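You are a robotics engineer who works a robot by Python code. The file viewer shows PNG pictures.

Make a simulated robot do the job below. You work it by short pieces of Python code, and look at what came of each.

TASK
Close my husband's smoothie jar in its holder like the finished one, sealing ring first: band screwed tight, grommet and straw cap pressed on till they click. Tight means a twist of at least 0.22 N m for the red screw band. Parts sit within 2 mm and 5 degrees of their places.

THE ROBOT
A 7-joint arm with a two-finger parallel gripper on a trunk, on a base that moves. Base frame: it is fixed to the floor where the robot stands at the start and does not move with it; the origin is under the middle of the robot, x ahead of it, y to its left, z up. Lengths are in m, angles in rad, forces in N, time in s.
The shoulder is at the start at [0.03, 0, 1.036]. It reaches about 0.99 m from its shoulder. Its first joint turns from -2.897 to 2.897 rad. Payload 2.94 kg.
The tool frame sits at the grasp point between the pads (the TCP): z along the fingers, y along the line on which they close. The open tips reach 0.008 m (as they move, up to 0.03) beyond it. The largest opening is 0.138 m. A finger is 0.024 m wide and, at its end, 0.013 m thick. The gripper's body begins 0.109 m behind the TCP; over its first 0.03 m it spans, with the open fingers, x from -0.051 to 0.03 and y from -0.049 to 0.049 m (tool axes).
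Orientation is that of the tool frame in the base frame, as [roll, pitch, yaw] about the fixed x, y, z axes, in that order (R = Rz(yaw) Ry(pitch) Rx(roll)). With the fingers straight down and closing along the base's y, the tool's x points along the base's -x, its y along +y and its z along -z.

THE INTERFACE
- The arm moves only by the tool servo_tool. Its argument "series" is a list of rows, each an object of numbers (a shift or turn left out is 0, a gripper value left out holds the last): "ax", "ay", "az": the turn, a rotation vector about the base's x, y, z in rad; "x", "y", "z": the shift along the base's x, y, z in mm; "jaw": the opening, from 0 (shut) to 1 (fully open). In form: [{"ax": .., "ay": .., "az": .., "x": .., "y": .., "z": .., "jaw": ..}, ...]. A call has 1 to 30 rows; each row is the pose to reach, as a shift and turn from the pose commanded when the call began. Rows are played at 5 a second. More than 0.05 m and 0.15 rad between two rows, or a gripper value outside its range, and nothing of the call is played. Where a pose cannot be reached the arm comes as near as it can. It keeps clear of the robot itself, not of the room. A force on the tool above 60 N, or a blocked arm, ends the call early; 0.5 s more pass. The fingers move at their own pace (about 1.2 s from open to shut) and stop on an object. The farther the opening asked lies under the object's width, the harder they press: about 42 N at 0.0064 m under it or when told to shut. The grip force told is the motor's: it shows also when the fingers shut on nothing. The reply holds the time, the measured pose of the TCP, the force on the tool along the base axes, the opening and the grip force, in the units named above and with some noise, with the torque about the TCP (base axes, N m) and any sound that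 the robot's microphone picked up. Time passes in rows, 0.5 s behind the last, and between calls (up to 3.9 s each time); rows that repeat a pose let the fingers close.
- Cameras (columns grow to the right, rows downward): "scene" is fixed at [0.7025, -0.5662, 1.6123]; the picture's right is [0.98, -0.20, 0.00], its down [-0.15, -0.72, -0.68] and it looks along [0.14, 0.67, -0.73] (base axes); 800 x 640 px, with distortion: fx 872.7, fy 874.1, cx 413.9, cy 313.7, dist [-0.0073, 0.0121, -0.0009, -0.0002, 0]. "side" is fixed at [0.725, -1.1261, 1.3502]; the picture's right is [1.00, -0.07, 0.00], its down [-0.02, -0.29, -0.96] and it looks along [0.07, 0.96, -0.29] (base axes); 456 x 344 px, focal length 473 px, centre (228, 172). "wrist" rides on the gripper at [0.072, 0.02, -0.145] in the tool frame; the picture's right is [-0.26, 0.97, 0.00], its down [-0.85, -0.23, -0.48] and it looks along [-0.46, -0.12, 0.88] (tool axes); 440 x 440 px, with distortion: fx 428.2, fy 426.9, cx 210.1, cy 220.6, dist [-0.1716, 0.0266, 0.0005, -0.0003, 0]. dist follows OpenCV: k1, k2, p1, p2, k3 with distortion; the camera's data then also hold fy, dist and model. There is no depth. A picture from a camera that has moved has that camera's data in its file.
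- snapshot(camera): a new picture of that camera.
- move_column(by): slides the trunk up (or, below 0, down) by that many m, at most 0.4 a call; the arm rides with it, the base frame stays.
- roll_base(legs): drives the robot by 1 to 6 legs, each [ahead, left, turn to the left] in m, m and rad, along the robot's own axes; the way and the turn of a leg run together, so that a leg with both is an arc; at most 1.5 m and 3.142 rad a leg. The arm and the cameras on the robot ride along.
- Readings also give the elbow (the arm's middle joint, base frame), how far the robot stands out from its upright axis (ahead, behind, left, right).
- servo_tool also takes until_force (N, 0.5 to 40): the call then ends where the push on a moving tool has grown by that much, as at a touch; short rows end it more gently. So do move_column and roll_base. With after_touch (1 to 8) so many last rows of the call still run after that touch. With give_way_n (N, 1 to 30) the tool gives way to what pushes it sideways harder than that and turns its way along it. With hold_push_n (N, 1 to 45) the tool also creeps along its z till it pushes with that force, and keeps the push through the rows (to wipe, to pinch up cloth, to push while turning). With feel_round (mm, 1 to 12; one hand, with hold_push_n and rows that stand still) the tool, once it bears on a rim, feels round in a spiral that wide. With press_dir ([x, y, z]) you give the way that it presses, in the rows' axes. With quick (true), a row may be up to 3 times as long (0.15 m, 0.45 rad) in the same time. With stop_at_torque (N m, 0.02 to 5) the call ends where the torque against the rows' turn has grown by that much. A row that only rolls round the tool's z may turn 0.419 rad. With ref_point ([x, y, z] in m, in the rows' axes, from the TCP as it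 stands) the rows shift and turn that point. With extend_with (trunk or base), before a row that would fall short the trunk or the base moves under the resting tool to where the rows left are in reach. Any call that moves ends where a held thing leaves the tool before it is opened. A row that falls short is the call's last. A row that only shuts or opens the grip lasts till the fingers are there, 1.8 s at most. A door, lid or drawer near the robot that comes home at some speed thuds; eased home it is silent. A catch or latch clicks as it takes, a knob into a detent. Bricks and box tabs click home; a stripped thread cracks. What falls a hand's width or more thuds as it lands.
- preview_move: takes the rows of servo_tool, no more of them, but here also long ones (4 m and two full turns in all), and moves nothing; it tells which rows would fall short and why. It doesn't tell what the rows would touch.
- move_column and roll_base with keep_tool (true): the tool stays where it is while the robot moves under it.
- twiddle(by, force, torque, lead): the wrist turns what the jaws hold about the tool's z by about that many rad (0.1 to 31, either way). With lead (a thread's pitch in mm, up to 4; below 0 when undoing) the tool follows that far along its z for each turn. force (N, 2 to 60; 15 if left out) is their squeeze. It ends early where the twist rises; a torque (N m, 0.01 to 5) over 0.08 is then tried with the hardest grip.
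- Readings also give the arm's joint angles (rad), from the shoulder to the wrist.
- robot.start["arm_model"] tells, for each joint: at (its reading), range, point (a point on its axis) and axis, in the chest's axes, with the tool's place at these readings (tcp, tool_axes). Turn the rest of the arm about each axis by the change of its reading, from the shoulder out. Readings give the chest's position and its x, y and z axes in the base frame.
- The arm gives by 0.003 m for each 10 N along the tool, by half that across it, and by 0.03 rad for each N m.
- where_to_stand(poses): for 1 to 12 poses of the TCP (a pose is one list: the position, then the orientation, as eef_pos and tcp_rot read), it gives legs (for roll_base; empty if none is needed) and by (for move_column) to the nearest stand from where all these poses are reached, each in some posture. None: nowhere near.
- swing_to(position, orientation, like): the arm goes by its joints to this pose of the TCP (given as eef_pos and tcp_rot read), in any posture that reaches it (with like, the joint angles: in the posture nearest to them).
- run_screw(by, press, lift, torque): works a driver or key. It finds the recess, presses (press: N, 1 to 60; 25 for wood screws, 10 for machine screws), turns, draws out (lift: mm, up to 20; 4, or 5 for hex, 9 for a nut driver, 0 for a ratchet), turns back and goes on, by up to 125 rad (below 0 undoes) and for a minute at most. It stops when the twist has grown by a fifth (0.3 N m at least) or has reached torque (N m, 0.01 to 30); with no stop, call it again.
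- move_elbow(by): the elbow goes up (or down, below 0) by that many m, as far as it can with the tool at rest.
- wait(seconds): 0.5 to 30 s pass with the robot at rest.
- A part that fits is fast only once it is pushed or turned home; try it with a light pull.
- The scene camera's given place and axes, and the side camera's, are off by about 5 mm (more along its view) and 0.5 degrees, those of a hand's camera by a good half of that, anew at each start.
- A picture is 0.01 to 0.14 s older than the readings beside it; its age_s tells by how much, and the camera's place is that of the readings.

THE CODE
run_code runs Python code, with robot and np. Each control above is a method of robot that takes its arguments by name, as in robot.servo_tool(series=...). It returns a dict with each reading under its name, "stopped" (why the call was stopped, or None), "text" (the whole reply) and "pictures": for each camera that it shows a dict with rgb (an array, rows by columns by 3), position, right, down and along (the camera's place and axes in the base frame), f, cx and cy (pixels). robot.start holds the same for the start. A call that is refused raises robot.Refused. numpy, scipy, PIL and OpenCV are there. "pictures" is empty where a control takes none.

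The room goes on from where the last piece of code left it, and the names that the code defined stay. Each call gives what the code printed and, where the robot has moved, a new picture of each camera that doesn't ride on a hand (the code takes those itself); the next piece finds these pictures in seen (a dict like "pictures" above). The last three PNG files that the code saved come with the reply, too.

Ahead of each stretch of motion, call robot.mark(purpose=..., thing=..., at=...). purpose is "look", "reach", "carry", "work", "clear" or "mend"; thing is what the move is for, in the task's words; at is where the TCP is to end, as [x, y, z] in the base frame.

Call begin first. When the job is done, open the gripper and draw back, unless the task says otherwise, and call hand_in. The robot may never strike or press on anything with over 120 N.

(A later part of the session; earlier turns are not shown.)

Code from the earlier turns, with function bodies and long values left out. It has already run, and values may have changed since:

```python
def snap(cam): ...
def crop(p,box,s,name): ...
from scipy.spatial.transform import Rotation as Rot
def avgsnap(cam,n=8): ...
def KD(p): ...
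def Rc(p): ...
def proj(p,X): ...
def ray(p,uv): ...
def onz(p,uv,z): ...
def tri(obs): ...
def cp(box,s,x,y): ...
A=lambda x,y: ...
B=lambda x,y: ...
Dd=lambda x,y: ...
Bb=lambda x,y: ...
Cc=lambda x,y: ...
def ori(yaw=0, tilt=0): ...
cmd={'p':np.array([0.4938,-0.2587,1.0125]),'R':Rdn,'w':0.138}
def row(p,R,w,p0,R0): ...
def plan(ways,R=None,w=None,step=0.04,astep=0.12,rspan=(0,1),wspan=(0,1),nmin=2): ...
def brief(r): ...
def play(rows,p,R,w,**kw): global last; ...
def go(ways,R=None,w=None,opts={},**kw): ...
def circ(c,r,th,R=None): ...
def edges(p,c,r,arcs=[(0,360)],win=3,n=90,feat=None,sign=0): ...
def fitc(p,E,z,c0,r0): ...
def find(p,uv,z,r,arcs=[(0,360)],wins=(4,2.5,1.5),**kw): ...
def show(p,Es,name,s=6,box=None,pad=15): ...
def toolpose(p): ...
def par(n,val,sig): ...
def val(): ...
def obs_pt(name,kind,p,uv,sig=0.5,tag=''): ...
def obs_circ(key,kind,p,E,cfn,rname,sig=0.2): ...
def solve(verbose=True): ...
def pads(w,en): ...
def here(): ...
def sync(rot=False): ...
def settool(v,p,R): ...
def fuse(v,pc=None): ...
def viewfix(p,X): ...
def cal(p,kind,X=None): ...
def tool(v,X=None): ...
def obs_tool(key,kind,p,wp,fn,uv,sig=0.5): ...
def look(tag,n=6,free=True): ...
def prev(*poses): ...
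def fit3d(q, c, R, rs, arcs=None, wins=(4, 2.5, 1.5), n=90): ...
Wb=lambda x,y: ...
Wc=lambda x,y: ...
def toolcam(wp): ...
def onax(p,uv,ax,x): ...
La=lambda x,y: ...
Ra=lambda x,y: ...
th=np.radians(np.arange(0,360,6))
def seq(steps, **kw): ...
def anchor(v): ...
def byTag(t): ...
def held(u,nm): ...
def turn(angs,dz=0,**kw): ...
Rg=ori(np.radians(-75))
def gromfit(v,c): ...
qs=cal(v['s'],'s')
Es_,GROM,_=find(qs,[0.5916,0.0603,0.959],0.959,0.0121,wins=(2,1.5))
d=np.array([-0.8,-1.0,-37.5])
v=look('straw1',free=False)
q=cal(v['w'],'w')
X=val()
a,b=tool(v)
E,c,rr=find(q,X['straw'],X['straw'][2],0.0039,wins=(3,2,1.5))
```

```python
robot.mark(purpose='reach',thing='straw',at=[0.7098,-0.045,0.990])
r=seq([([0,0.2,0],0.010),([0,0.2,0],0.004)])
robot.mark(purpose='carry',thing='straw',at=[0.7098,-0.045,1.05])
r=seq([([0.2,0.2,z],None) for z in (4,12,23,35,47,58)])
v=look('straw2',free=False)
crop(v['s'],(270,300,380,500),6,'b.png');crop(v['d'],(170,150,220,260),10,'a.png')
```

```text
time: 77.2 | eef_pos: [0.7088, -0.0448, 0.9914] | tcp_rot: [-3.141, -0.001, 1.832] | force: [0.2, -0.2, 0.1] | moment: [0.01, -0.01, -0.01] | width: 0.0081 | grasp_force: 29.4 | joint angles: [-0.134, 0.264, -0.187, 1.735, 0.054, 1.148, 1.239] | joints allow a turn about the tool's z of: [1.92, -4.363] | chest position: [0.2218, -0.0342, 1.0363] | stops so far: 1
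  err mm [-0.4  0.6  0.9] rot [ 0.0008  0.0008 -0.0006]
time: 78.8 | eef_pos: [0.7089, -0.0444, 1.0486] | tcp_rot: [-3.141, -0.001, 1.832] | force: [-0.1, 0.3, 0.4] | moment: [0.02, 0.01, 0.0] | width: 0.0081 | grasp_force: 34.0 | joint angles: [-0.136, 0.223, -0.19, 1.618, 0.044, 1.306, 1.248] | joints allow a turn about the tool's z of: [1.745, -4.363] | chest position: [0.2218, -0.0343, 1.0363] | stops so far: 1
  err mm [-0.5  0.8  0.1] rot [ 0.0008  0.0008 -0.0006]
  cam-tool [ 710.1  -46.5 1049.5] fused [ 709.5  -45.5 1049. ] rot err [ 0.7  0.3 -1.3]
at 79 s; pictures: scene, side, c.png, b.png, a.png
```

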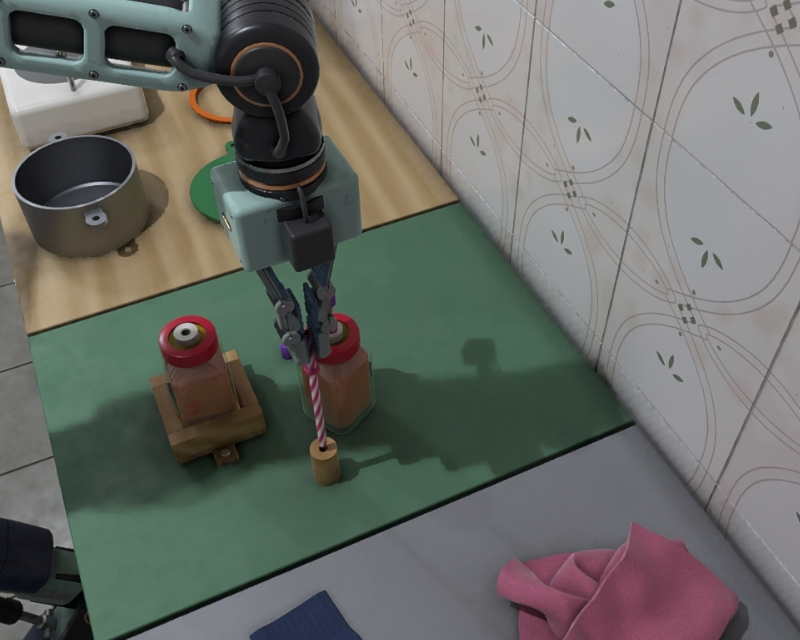

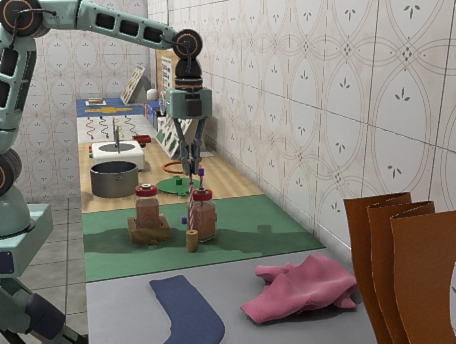

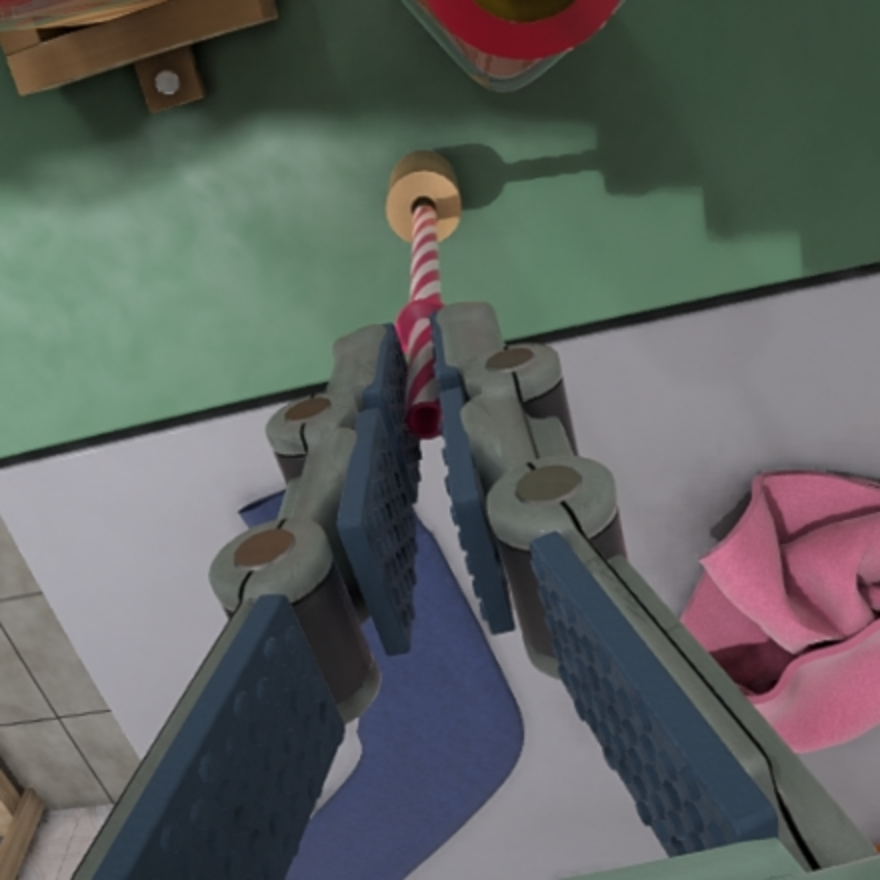

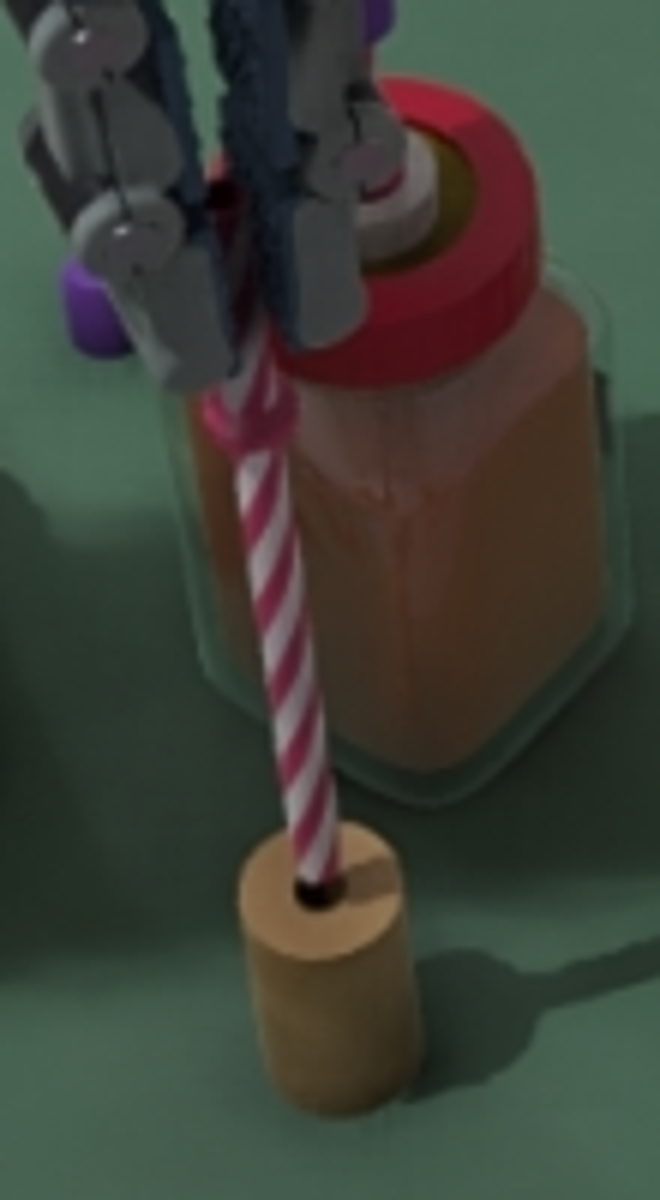

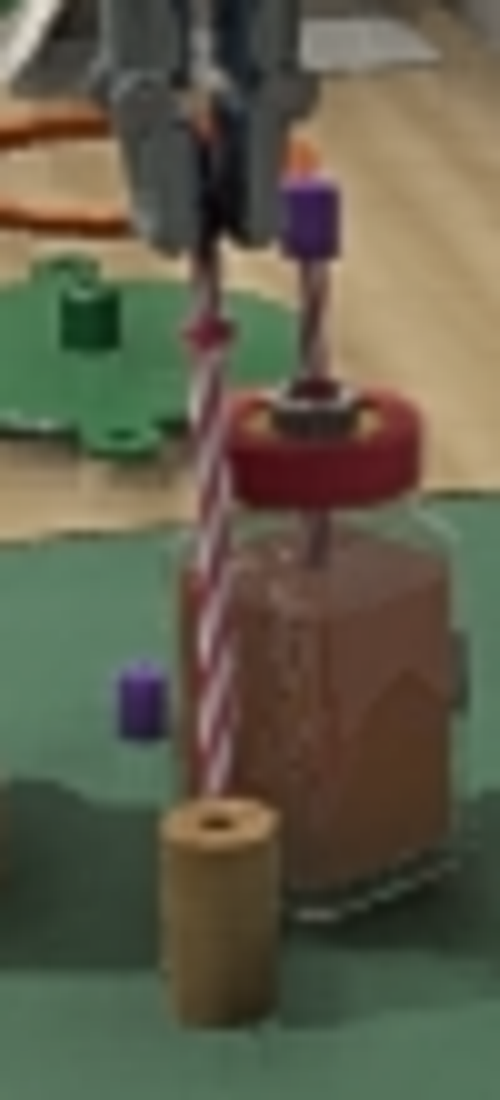

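```python
robot.mark(purpose='carry',thing='straw',at=[0.5914,0.0598,1.14])
r=robot.move_column(by=0.15);last=r;brief(r)
a,b=here();print(a*1000,(b*Rg.inv()).as_rotvec()*1000)
cmd['p']=np.mean([a,r['eef_pos'],cmd['p']+[0,0,0.15]],0);print(cmd['p'])
if not r['stopped'] and abs(a[2]-1.199)<0.01:
    r=go([[0.625,0.03,1.185],[0.5914,0.0598,1.141]],step=0.03)
    v=look('straw3',free=False)
    crop(v['s'],(140,260,240,380),10,'b.png');crop(v['w'],(160,55,265,160),10,'a.png')
```

```text
time: 81.2 | eef_pos: [0.7093, -0.0456, 1.1976] | tcp_rot: [-3.141, -0.001, 1.832] | force: [0.5, -0.6, -0.5] | moment: [0.03, 0.0, -0.02] | width: 0.0081 | grasp_force: 34.2 | joint angles: [-0.133, 0.223, -0.187, 1.616, 0.044, 1.306, 1.248] | chest position: [0.2206, -0.0347, 1.1861] | stops so far: 1
[ 709.36899625  -46.06900622 1199.22482081] [ 2.34858353  1.08232551 -0.7327764 ]
[ 0.70935633 -0.045623    1.19844161]
time: 83.4 | eef_pos: [0.5936, 0.0598, 1.1404] | tcp_rot: [-3.141, 0.001, 1.834] | force: [-0.7, 0.1, 0.1] | moment: [0.0, -0.03, -0.02] | width: 0.0081 | grasp_force: 34.5 | joint angles: [-0.316, -0.012, -0.044, 2.068, 0.0, 1.084, 1.581] | joints allow a turn about the tool's z of: [1.396, -4.538] | chest position: [0.2206, -0.0347, 1.1861] | stops so far: 1
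  err mm [ 2.2  0.  -0.6] rot [-0.0011  0.0003  0.0014]
  cam-tool [ 592.8   59.7 1140.6] fused [ 593.2   59.7 1140.5] rot err [ 0.   0.6 -0. ]
at 83 s; pictures: scene, side, c.png, b.png, a.png
```

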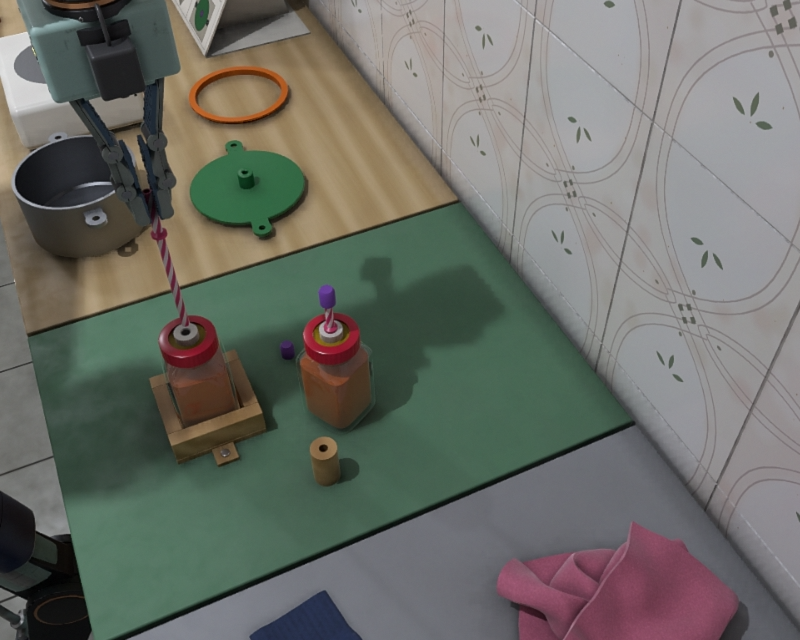

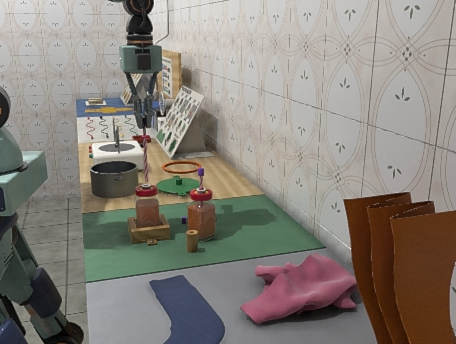

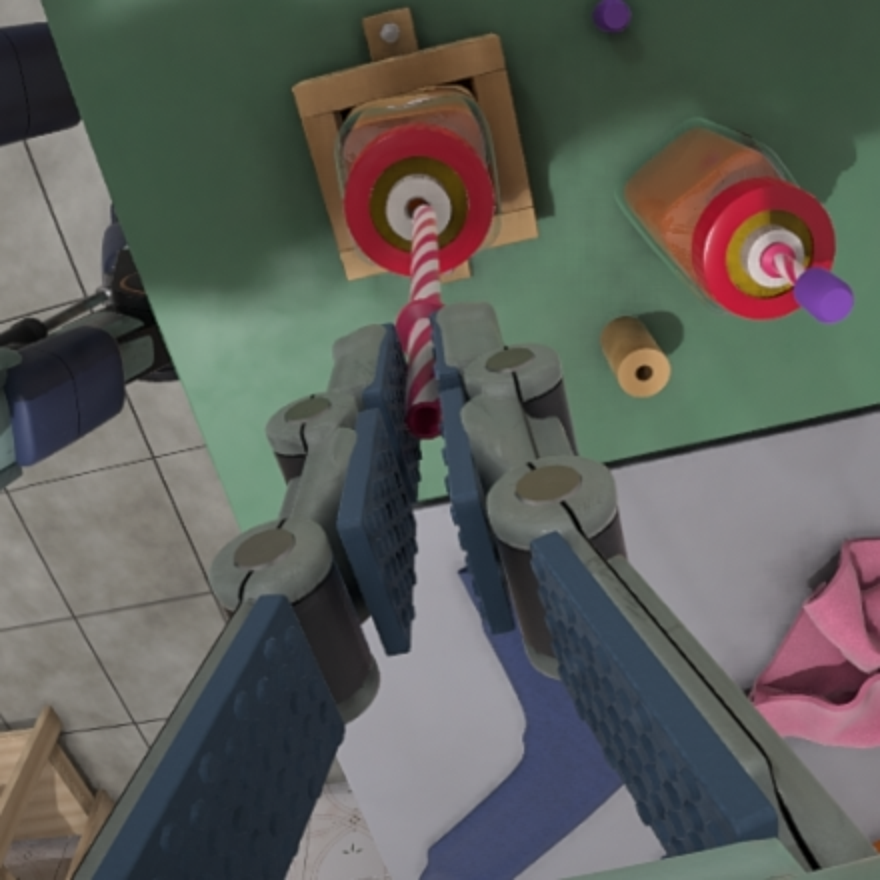

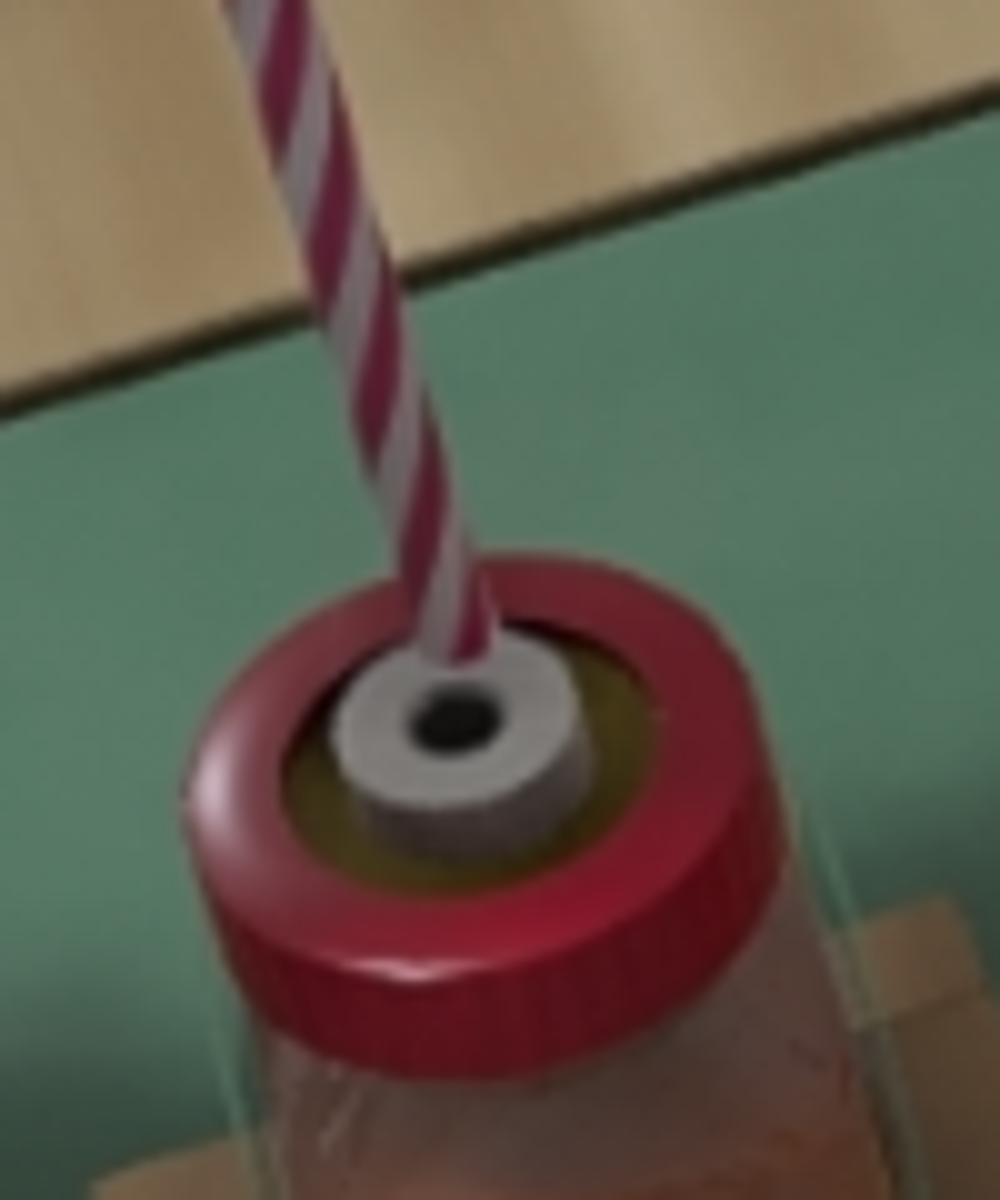

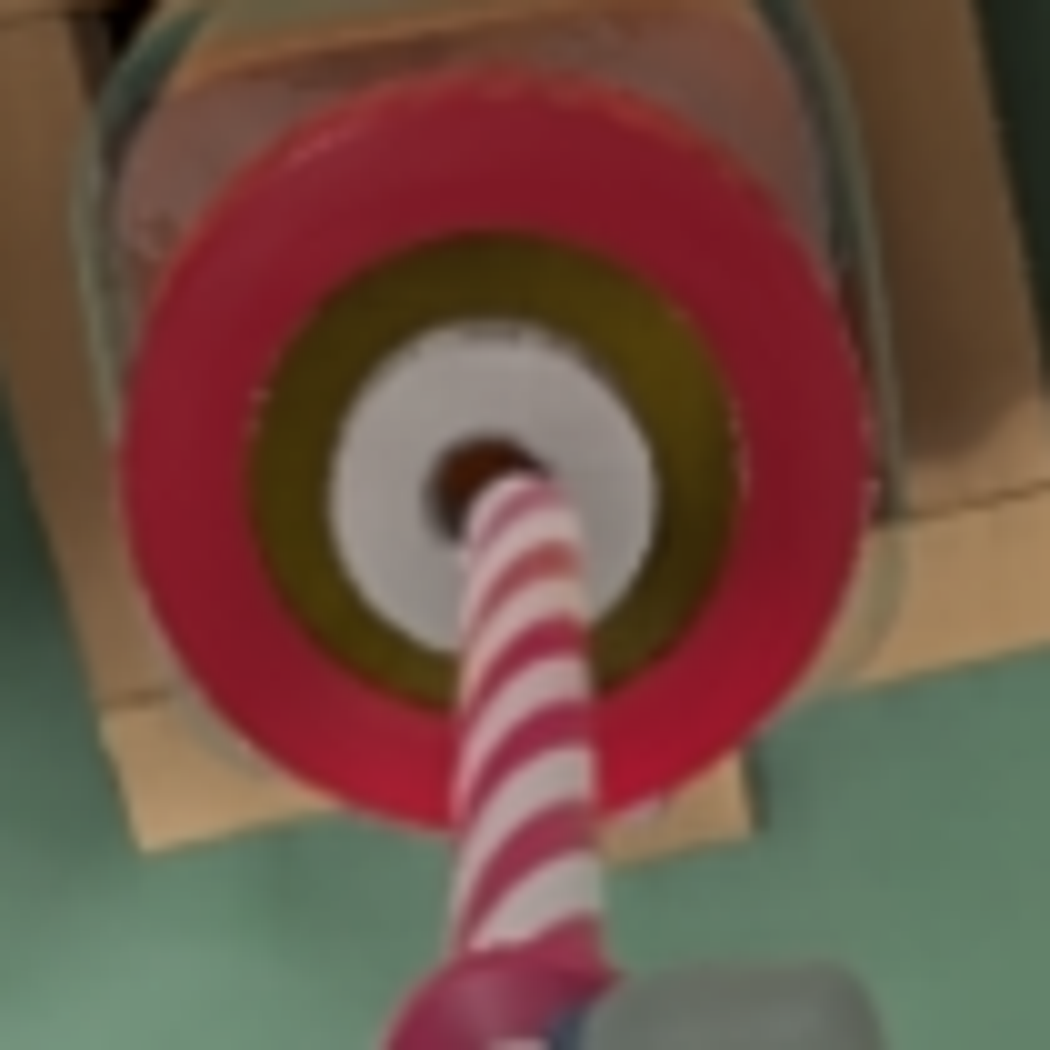

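```python
q=cal(v['w'],'w');qs=cal(v['s'],'s')
tip,e=tri([(q,cp((160,55),10,523,526)),(qs,cp((140,260),10,458,637))]);print(tip*1000,e)
E,cw,_=find(q,cp((160,55),10,494,497),0.959,0.0121,arcs=[(170,240),(310,380)],wins=(1.5,1.2));Es_,cs,_=find(qs,GROM,0.959,0.0121,arcs=[(130,410)],wins=(1.5,1.2))
g,e=tri([(q,proj(q,cw)[0]),(qs,proj(qs,cs)[0])]);print(g*1000,e,(tip-g)*1000)
t12=th[::2]
show(q,[proj(q,circ(tip,0.004,t12)),proj(q,circ(g,0.0121,th))],'a.png',16,pad=8);show(qs,[proj(qs,circ(tip,0.004,t12)),proj(qs,circ(g,0.0121,th))],'b.png',20,pad=8)
```

```text
[593.66074498  59.96661851 970.26276203] [array([ 0.5, -0.1]), array([-0.3,  0.1])]
  c [591.11  59.26 959.  ] r 12.11 n 36 sd 0.09
  c [591.6   59.83 959.  ] r 12.14 n 70 sd 0.16
[591.39093513  59.39693382 959.42437084] [array([ 0.4, -0.1]), array([-0.3,  0.1])] [ 2.26980985  0.56968468 10.83839119]
a.png (184, 80, 233, 128) 16
b.png (164, 312, 205, 348) 20
at 83 s; pictures: a.png, b.png
```

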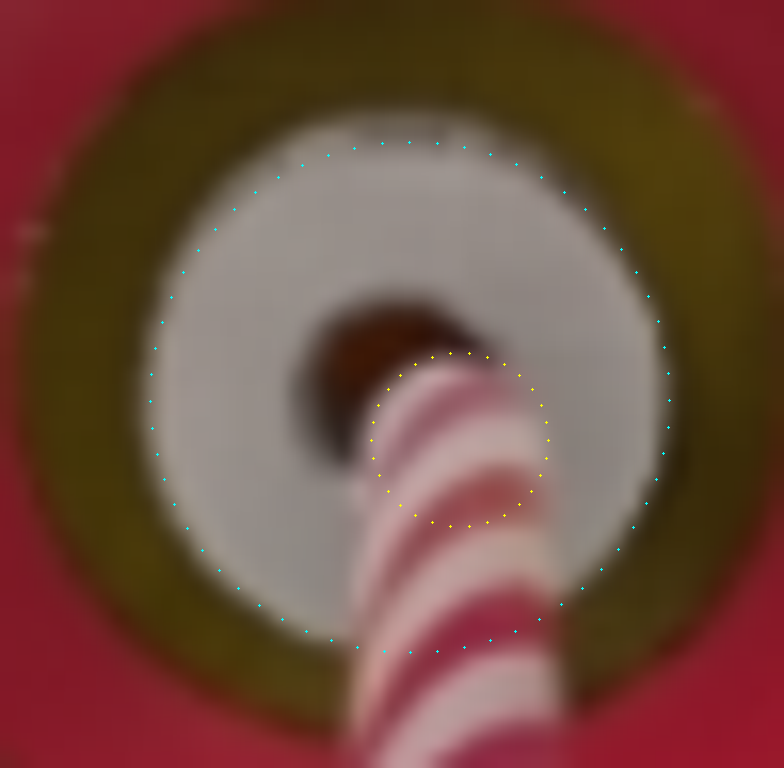

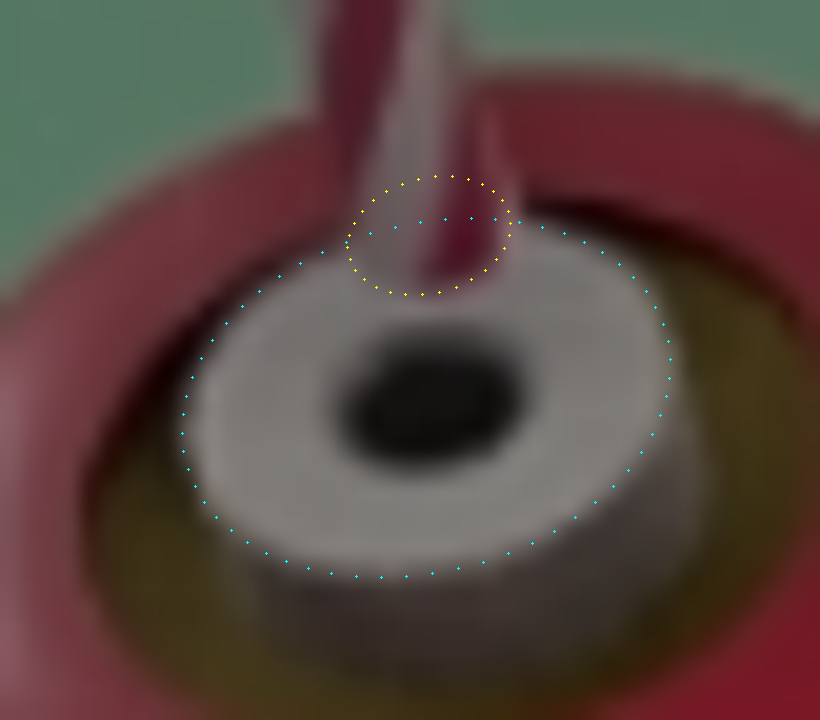

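```python
robot.mark(purpose='carry',thing='straw',at=[0.591,0.0594,1.132])
r=seq([([-1.8,-0.3,-3],None),([-2.2,-0.3,-6.5],None),([-2.2,-0.3,-8.8],None)])
v=look('straw4',free=False)
q=cal(v['w'],'w');qs=cal(v['s'],'s')
E,cw,_=find(q,g,0.959,0.0121,arcs=[(170,240),(310,380)],wins=(2.5,1.5,1.2))
uvtip=cp((160,55),10,523,529)
print('offset from the wrist picture',(onz(q,uvtip,0.9608)[0]-cw)*1000)
show(q,[proj(q,circ(cw+[0,0,0.0018],0.004,t12)),proj(q,circ(cw,0.0121,th))],'a.png',16,pad=8);show(qs,[proj(qs,circ(cs+[0,0,0.0018],0.004,t12)),proj(qs,circ(cs+[0,0,0.018],0.004,t12)),proj(qs,circ(cs,0.0121,th))],'b.png',20,pad=8)
```

```text
time: 84.5 | eef_pos: [0.5889, 0.0599, 1.1315] | tcp_rot: [-3.141, -0.001, 1.832] | force: [0.3, -0.8, -0.3] | moment: [0.04, -0.02, 0.0] | width: 0.0081 | grasp_force: 33.7 | joint angles: [-0.316, -0.012, -0.044, 2.094, 0.002, 1.059, 1.581] | joints allow a turn about the tool's z of: [1.396, -4.538] | chest position: [0.2206, -0.0347, 1.1861] | stops so far: 1
  err mm [-0.3  0.4 -0.7] rot [ 0.0008  0.0008 -0.0006]
  cam-tool [ 588.4   60.3 1132.8] fused [ 588.7   60.1 1132.2] rot err [ 2.1  0.5 -0.6]
  c [590.37  60.59 959.  ] r 12.1 n 36 sd 0.05
offset from the wrist picture [-1.55944169 -0.42758157  1.8       ]
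a.png (189, 81, 238, 130) 16
b.png (164, 308, 205, 348) 20
at 84 s; pictures: scene, side, c.png, a.png, b.png
```

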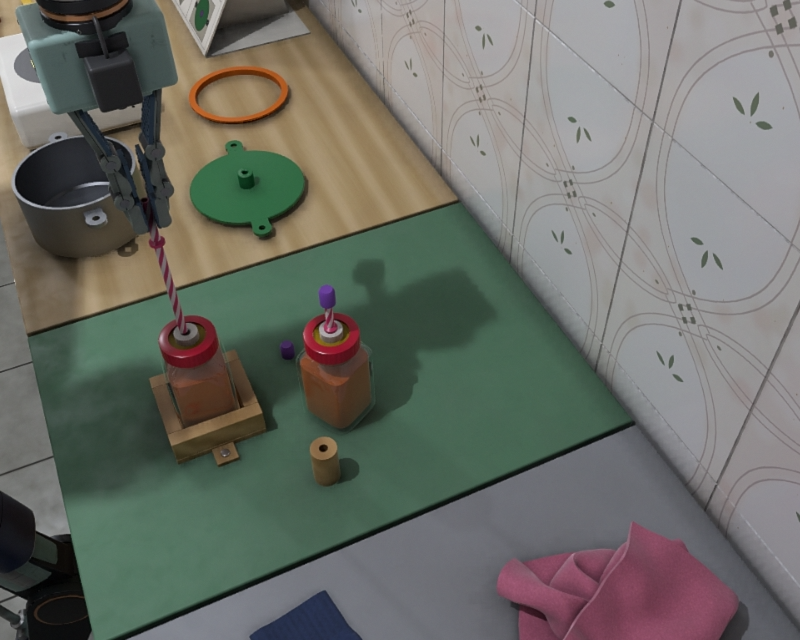

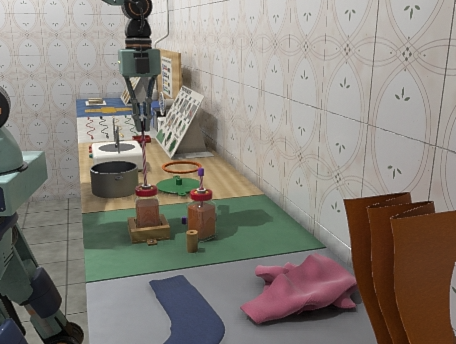

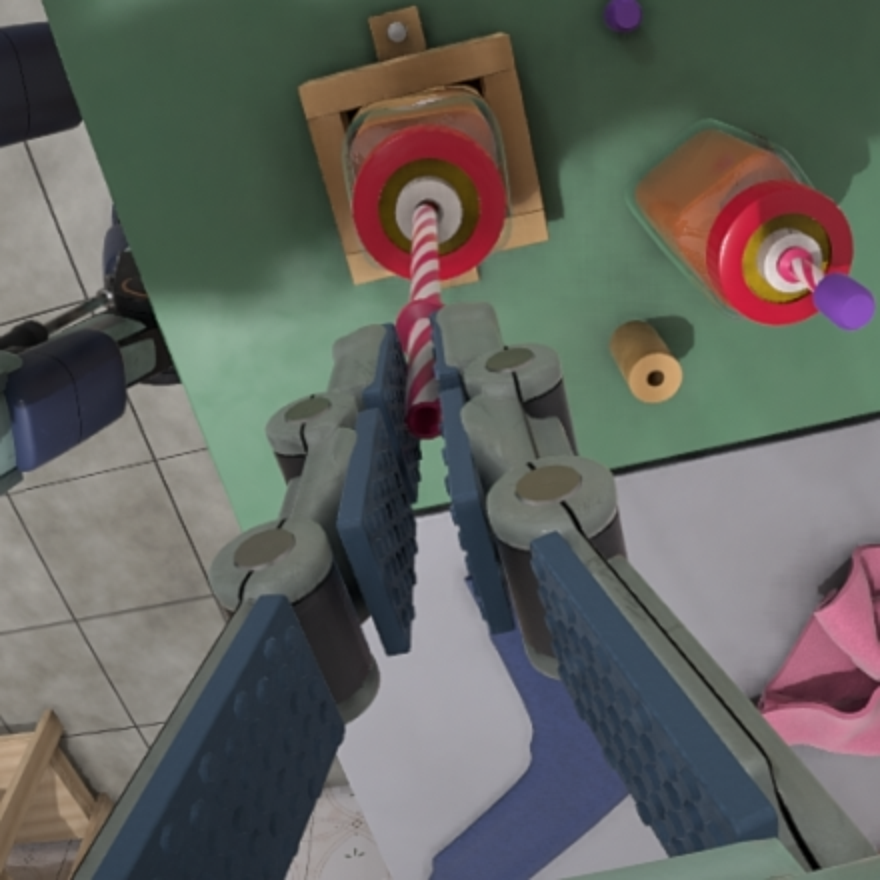

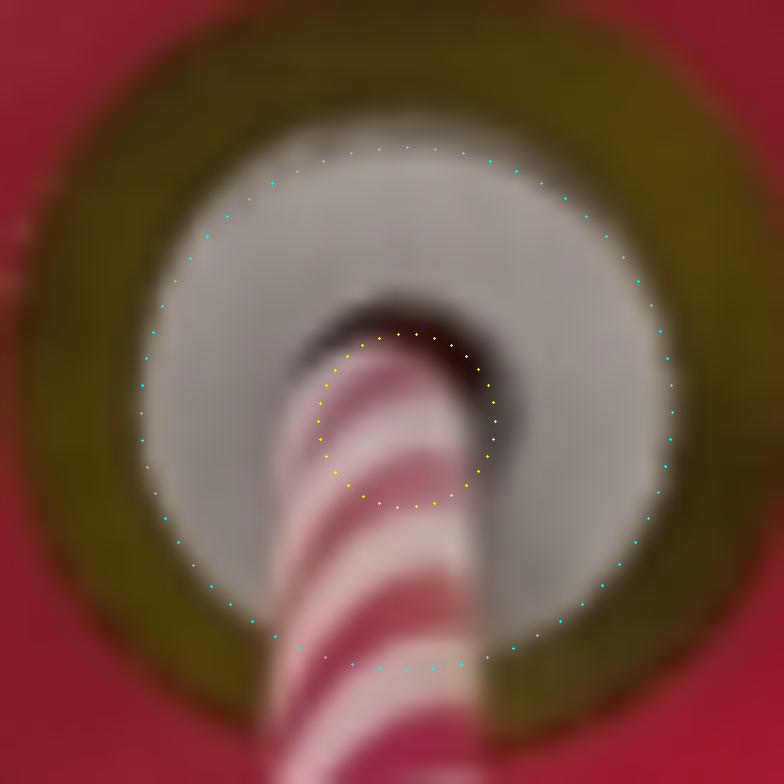

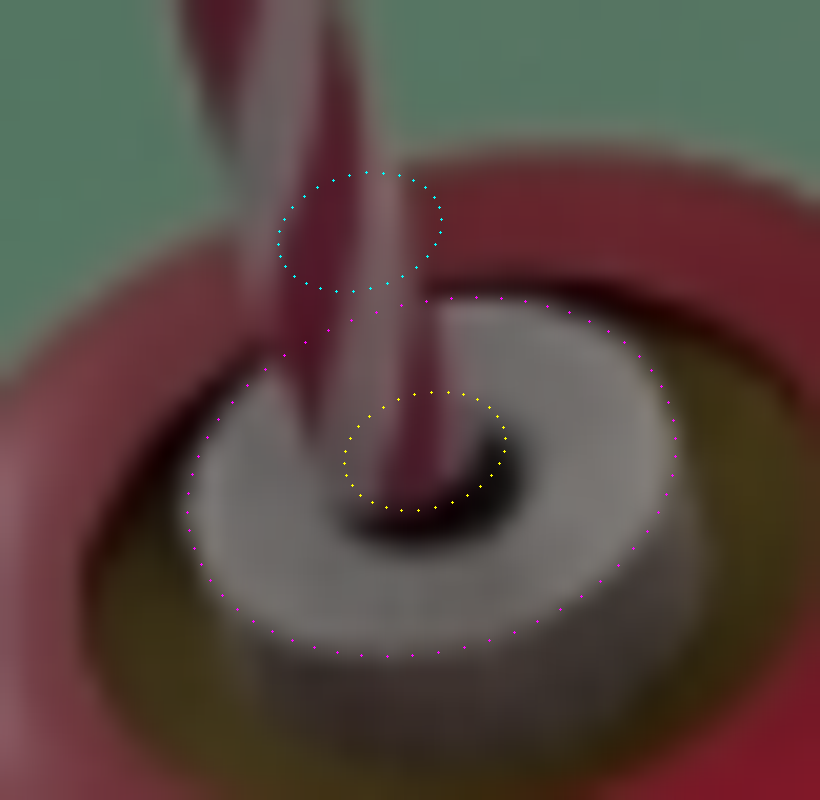

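```python
robot.mark(purpose='carry',thing='straw',at=[0.591,0.0599,1.131])
r=seq([([1.5,0.35,-0.8],None)])
v=look('straw5',free=False)
q=cal(v['w'],'w');qs=cal(v['s'],'s')
E,cw,_=find(q,g,0.959,0.0121,arcs=[(170,240),(310,380)],wins=(2.5,1.5,1.2))
print('offset from the wrist picture',(onz(q,uvtip,0.960)[0]-cw)*1000)
show(q,[proj(q,circ(cw+[0,0,0.001],0.004,t12)),proj(q,circ(cw,0.0121,th))],'a.png',16,pad=8);show(qs,[proj(qs,circ(cs+[0,0,0.001],0.004,t12)),proj(qs,circ(cs+[0,0,0.018],0.004,t12)),proj(qs,circ(cs,0.0121,th))],'b.png',20,pad=8)
```

```text
time: 84.9 | eef_pos: [0.5904, 0.0606, 1.1314] | tcp_rot: [-3.141, -0.001, 1.832] | force: [-0.2, -0.5, 0.9] | moment: [0.0, -0.02, 0.01] | width: 0.0081 | grasp_force: 34.1 | joint angles: [-0.316, -0.009, -0.044, 2.093, 0.002, 1.058, 1.58] | joints allow a turn about the tool's z of: [1.396, -4.538] | chest position: [0.2207, -0.0347, 1.1861] | stops so far: 1
  err mm [-0.3  0.8 -0. ] rot [ 0.0008  0.0008 -0.0006]
  cam-tool [ 591.2   60.4 1130.7] fused [ 590.8   60.5 1131.1] rot err [ 1.   0.6 -1. ]
  c [591.41  60.93 959.  ] r 12.15 n 36 sd 0.1
offset from the wrist picture [-0.43889514 -0.48620571  1.        ]
a.png (187, 81, 237, 130) 16
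b.png (164, 308, 205, 348) 20
at 85 s; pictures: scene, side, c.png, a.png, b.png
```

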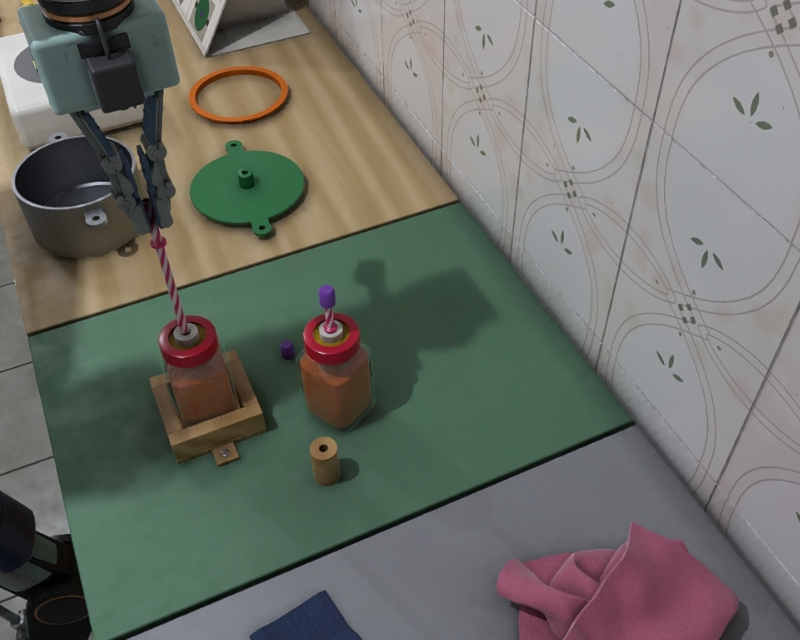

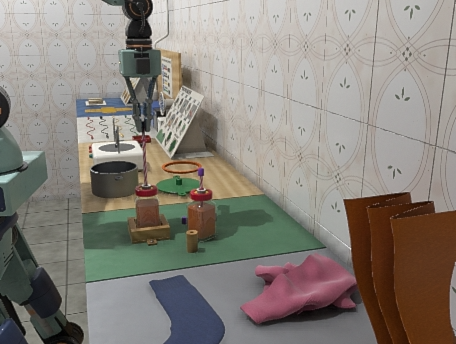

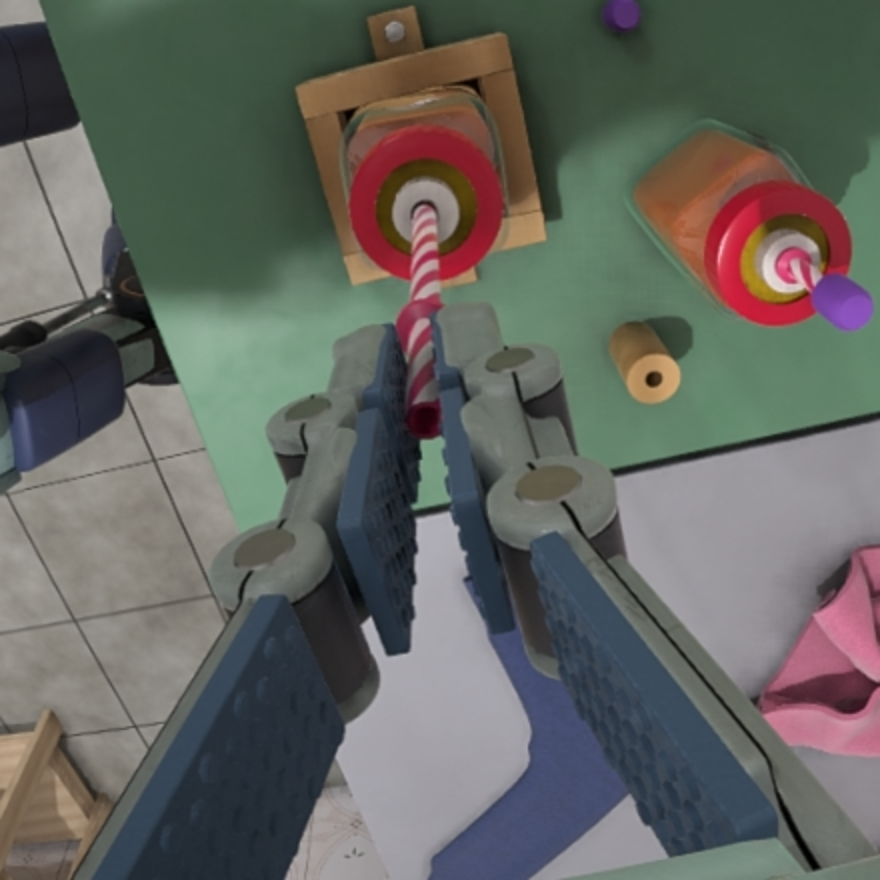

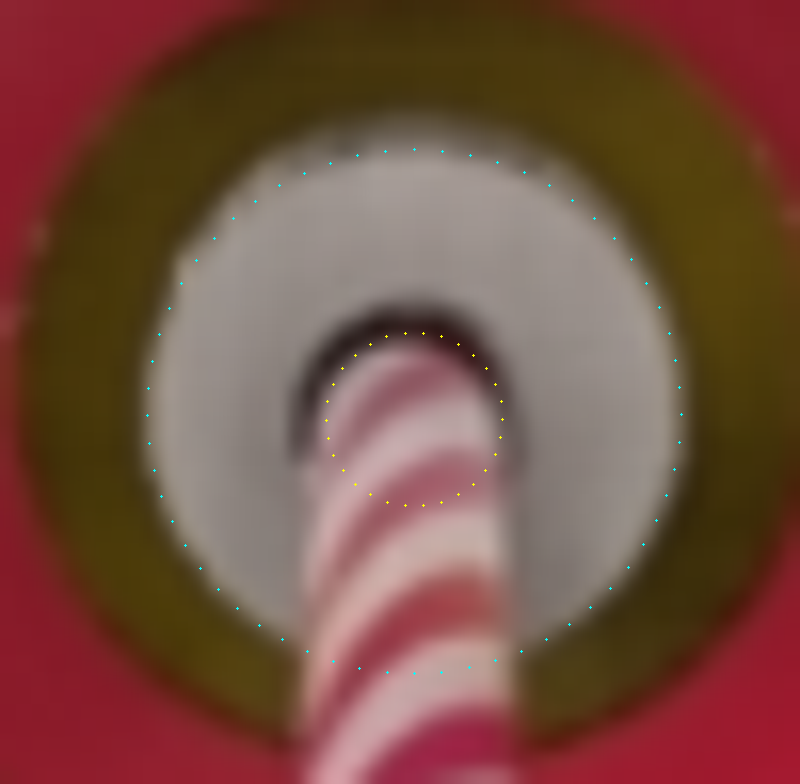

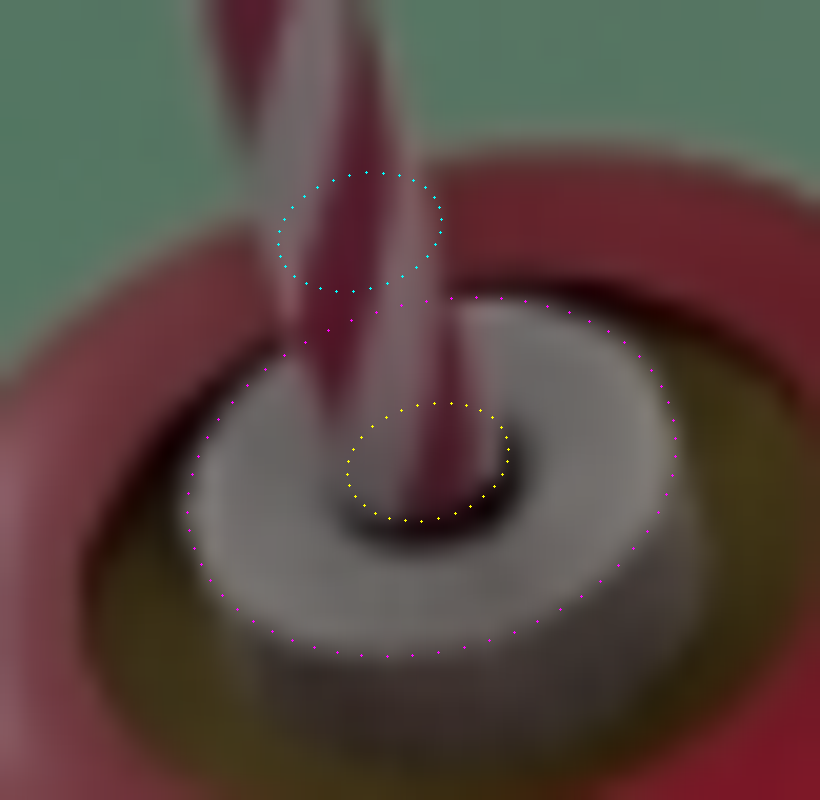

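```python
robot.mark(purpose='carry',thing='straw',at=[0.5912,0.0602,1.0145])
r=seq([([0.5,0.3,z],None) for z in (-1,-3,-6,-10,-14.5,-19)],until_force=3)
v=look('straw6',free=False)
crop(v['s'],(130,210,240,380),7,'b.png');crop(v['w'],(160,55,265,230),6,'a.png')
```

```text
time: 86.5 | eef_pos: [0.5921, 0.0618, 1.1129] | tcp_rot: [-3.14, -0.001, 1.832] | force: [-0.1, 0.1, 0.3] | moment: [-0.01, 0.0, 0.02] | width: 0.0081 | grasp_force: 34.3 | joint angles: [-0.316, 0.017, -0.042, 2.122, 0.002, 1.004, 1.581] | joints allow a turn about the tool's z of: [1.396, -4.538] | chest position: [0.2207, -0.0347, 1.1861] | stops so far: 1
  err mm [0.9 1.6 0.5] rot [ 0.0006  0.0018 -0.0006]
  cam-tool [ 592.6   60.8 1113.1] fused [ 592.3   61.3 1113. ] rot err [ 1.5  1.5 -0.3]
at 87 s; pictures: scene, side, c.png, b.png, a.png
```

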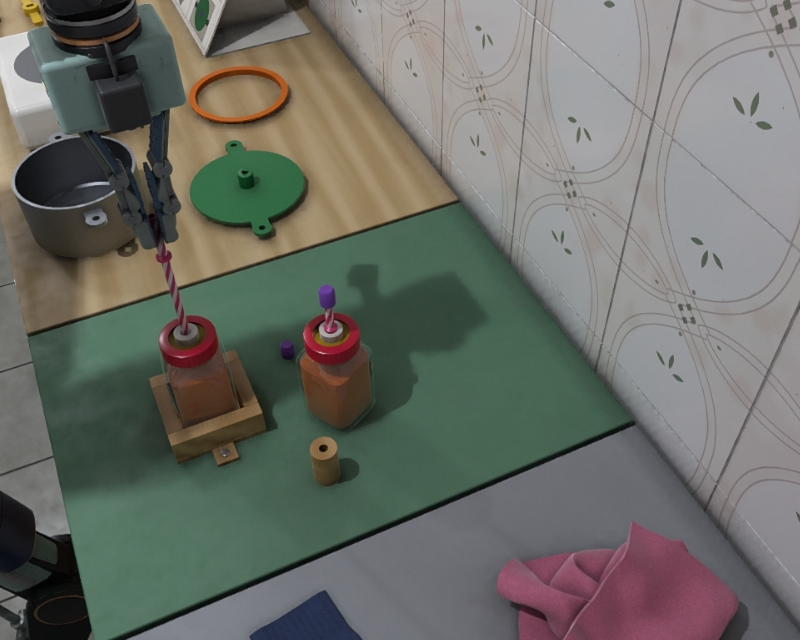

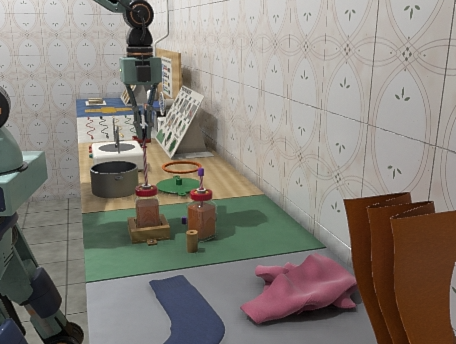

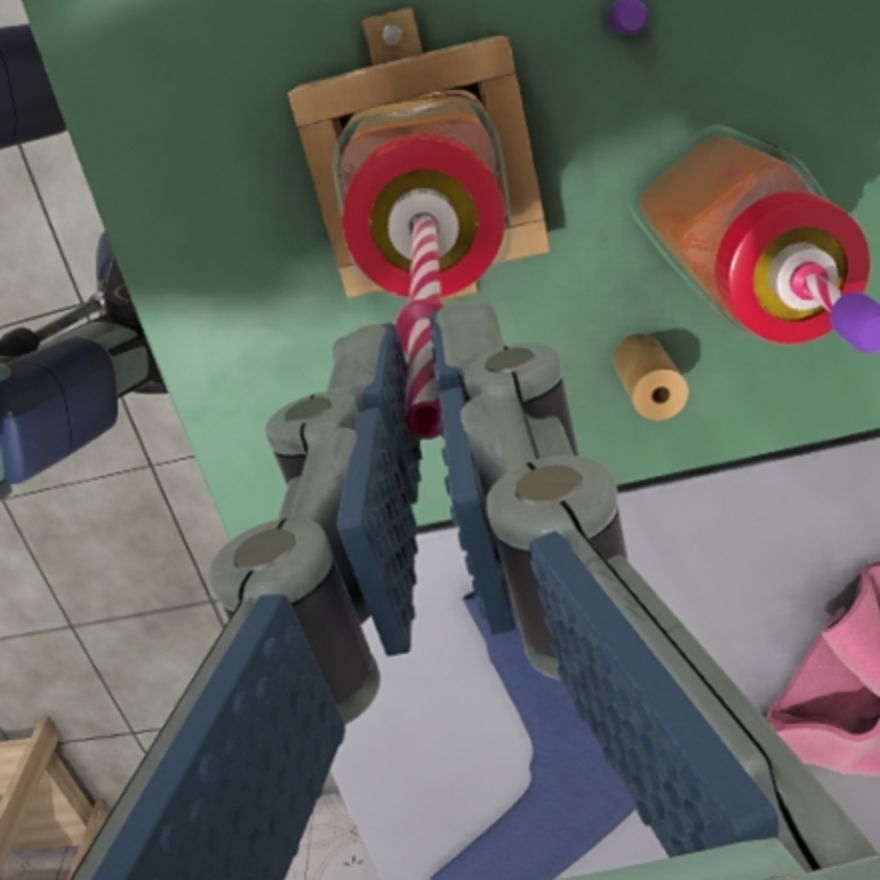

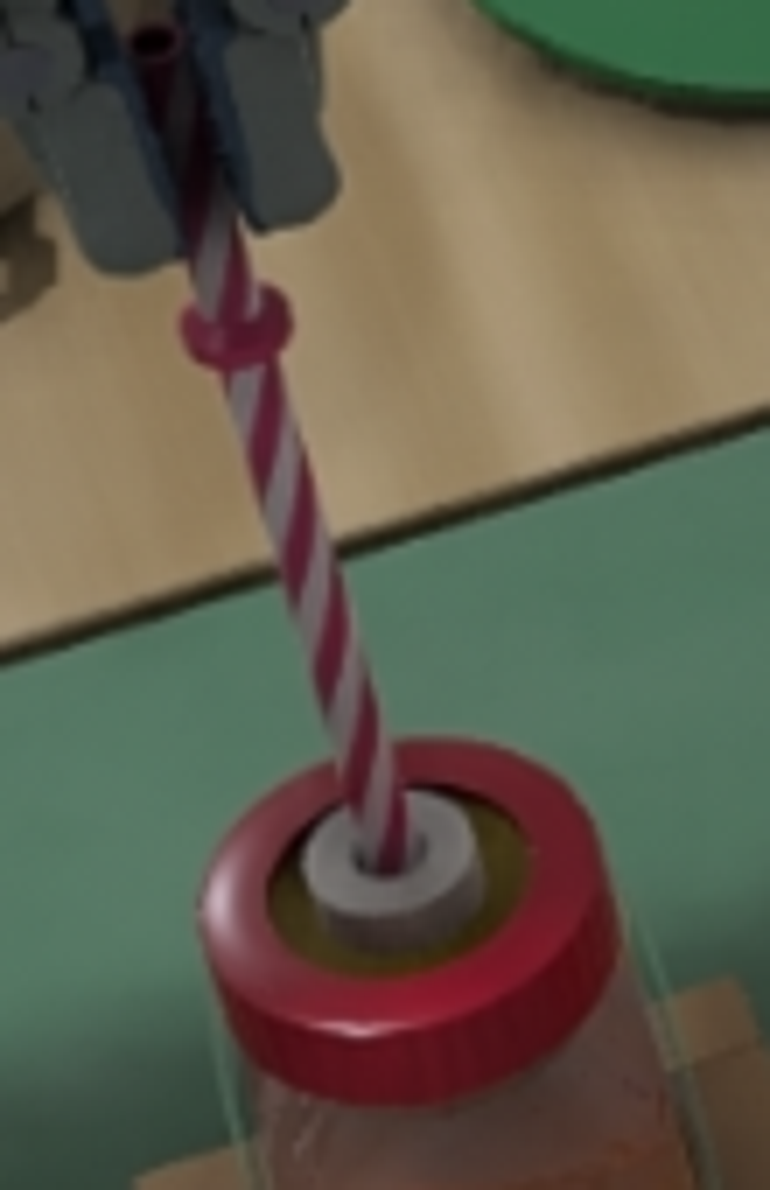

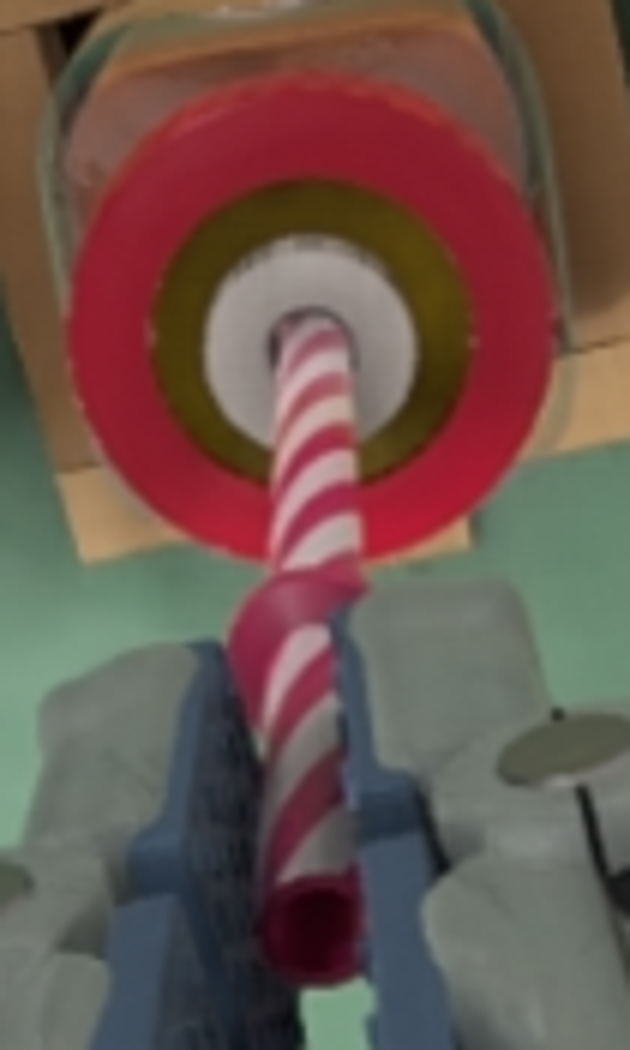

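```python
robot.mark(purpose='carry',thing='straw',at=[0.5912,0.0598,1.0145])
r=go([cmd['p']+np.array([-0.0003,-0.0008,-0.088])],step=0.013)
pc=cmd['p'].copy()
if not r['stopped'] and np.linalg.norm(r['force'])<4:
    r=seq([([0,0,z],None) for z in (-3.5,-6.5,-8.5,-10,-11.5,-13,-14.5)],until_force=4)
v=look('straw7',free=False)
crop(v['s'],(130,250,240,380),8,'b.png');crop(v['d'],(120,150,220,240),12,'a.png')
```

```text
time: 88.8 | eef_pos: [0.5921, 0.0597, 1.0249] | tcp_rot: [-3.141, -0.001, 1.832] | force: [-0.1, -0.7, -0.7] | moment: [-0.01, 0.02, 0.0] | width: 0.0081 | grasp_force: 34.1 | joint angles: [-0.309, 0.171, -0.042, 2.241, 0.012, 0.73, 1.567] | joints allow a turn about the tool's z of: [1.571, -4.712] | chest position: [0.2207, -0.0347, 1.1861] | stops so far: 1
  err mm [1.2 0.4 0.5] rot [ 0.0008  0.0008 -0.0006]
STOP: stopped in row 7: the force on the tool changed by as much as was asked; the commanded pose now lies on the row's line, as far along as the tool got
time: 90.9 | eef_pos: [0.5901, 0.0599, 1.0124] | tcp_rot: [-3.141, -0.001, 1.832] | force: [0.7, 0.0, -0.1] | moment: [0.01, 0.01, 0.01] | width: 0.0081 | grasp_force: 34.1 | joint angles: [-0.309, 0.197, -0.04, 2.255, 0.014, 0.689, 1.567] | joints allow a turn about the tool's z of: [1.571, -5.585] | chest position: [0.2206, -0.0347, 1.1861] | stops so far: 1 | stopped in row 7: the force on the tool changed by as much as was asked; the commanded pose now lies on the row's line, as far along as the tool got
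  err mm [-0.8  0.6  2.5] rot [ 0.0008  0.0008 -0.0006]
  cam-tool [ 592.3   59.6 1012.5] fused [ 591.2   59.8 1012.4] rot err [ 1.2 -0.2  0. ]
at 91 s; pictures: scene, side, c.png, b.png, a.png
```

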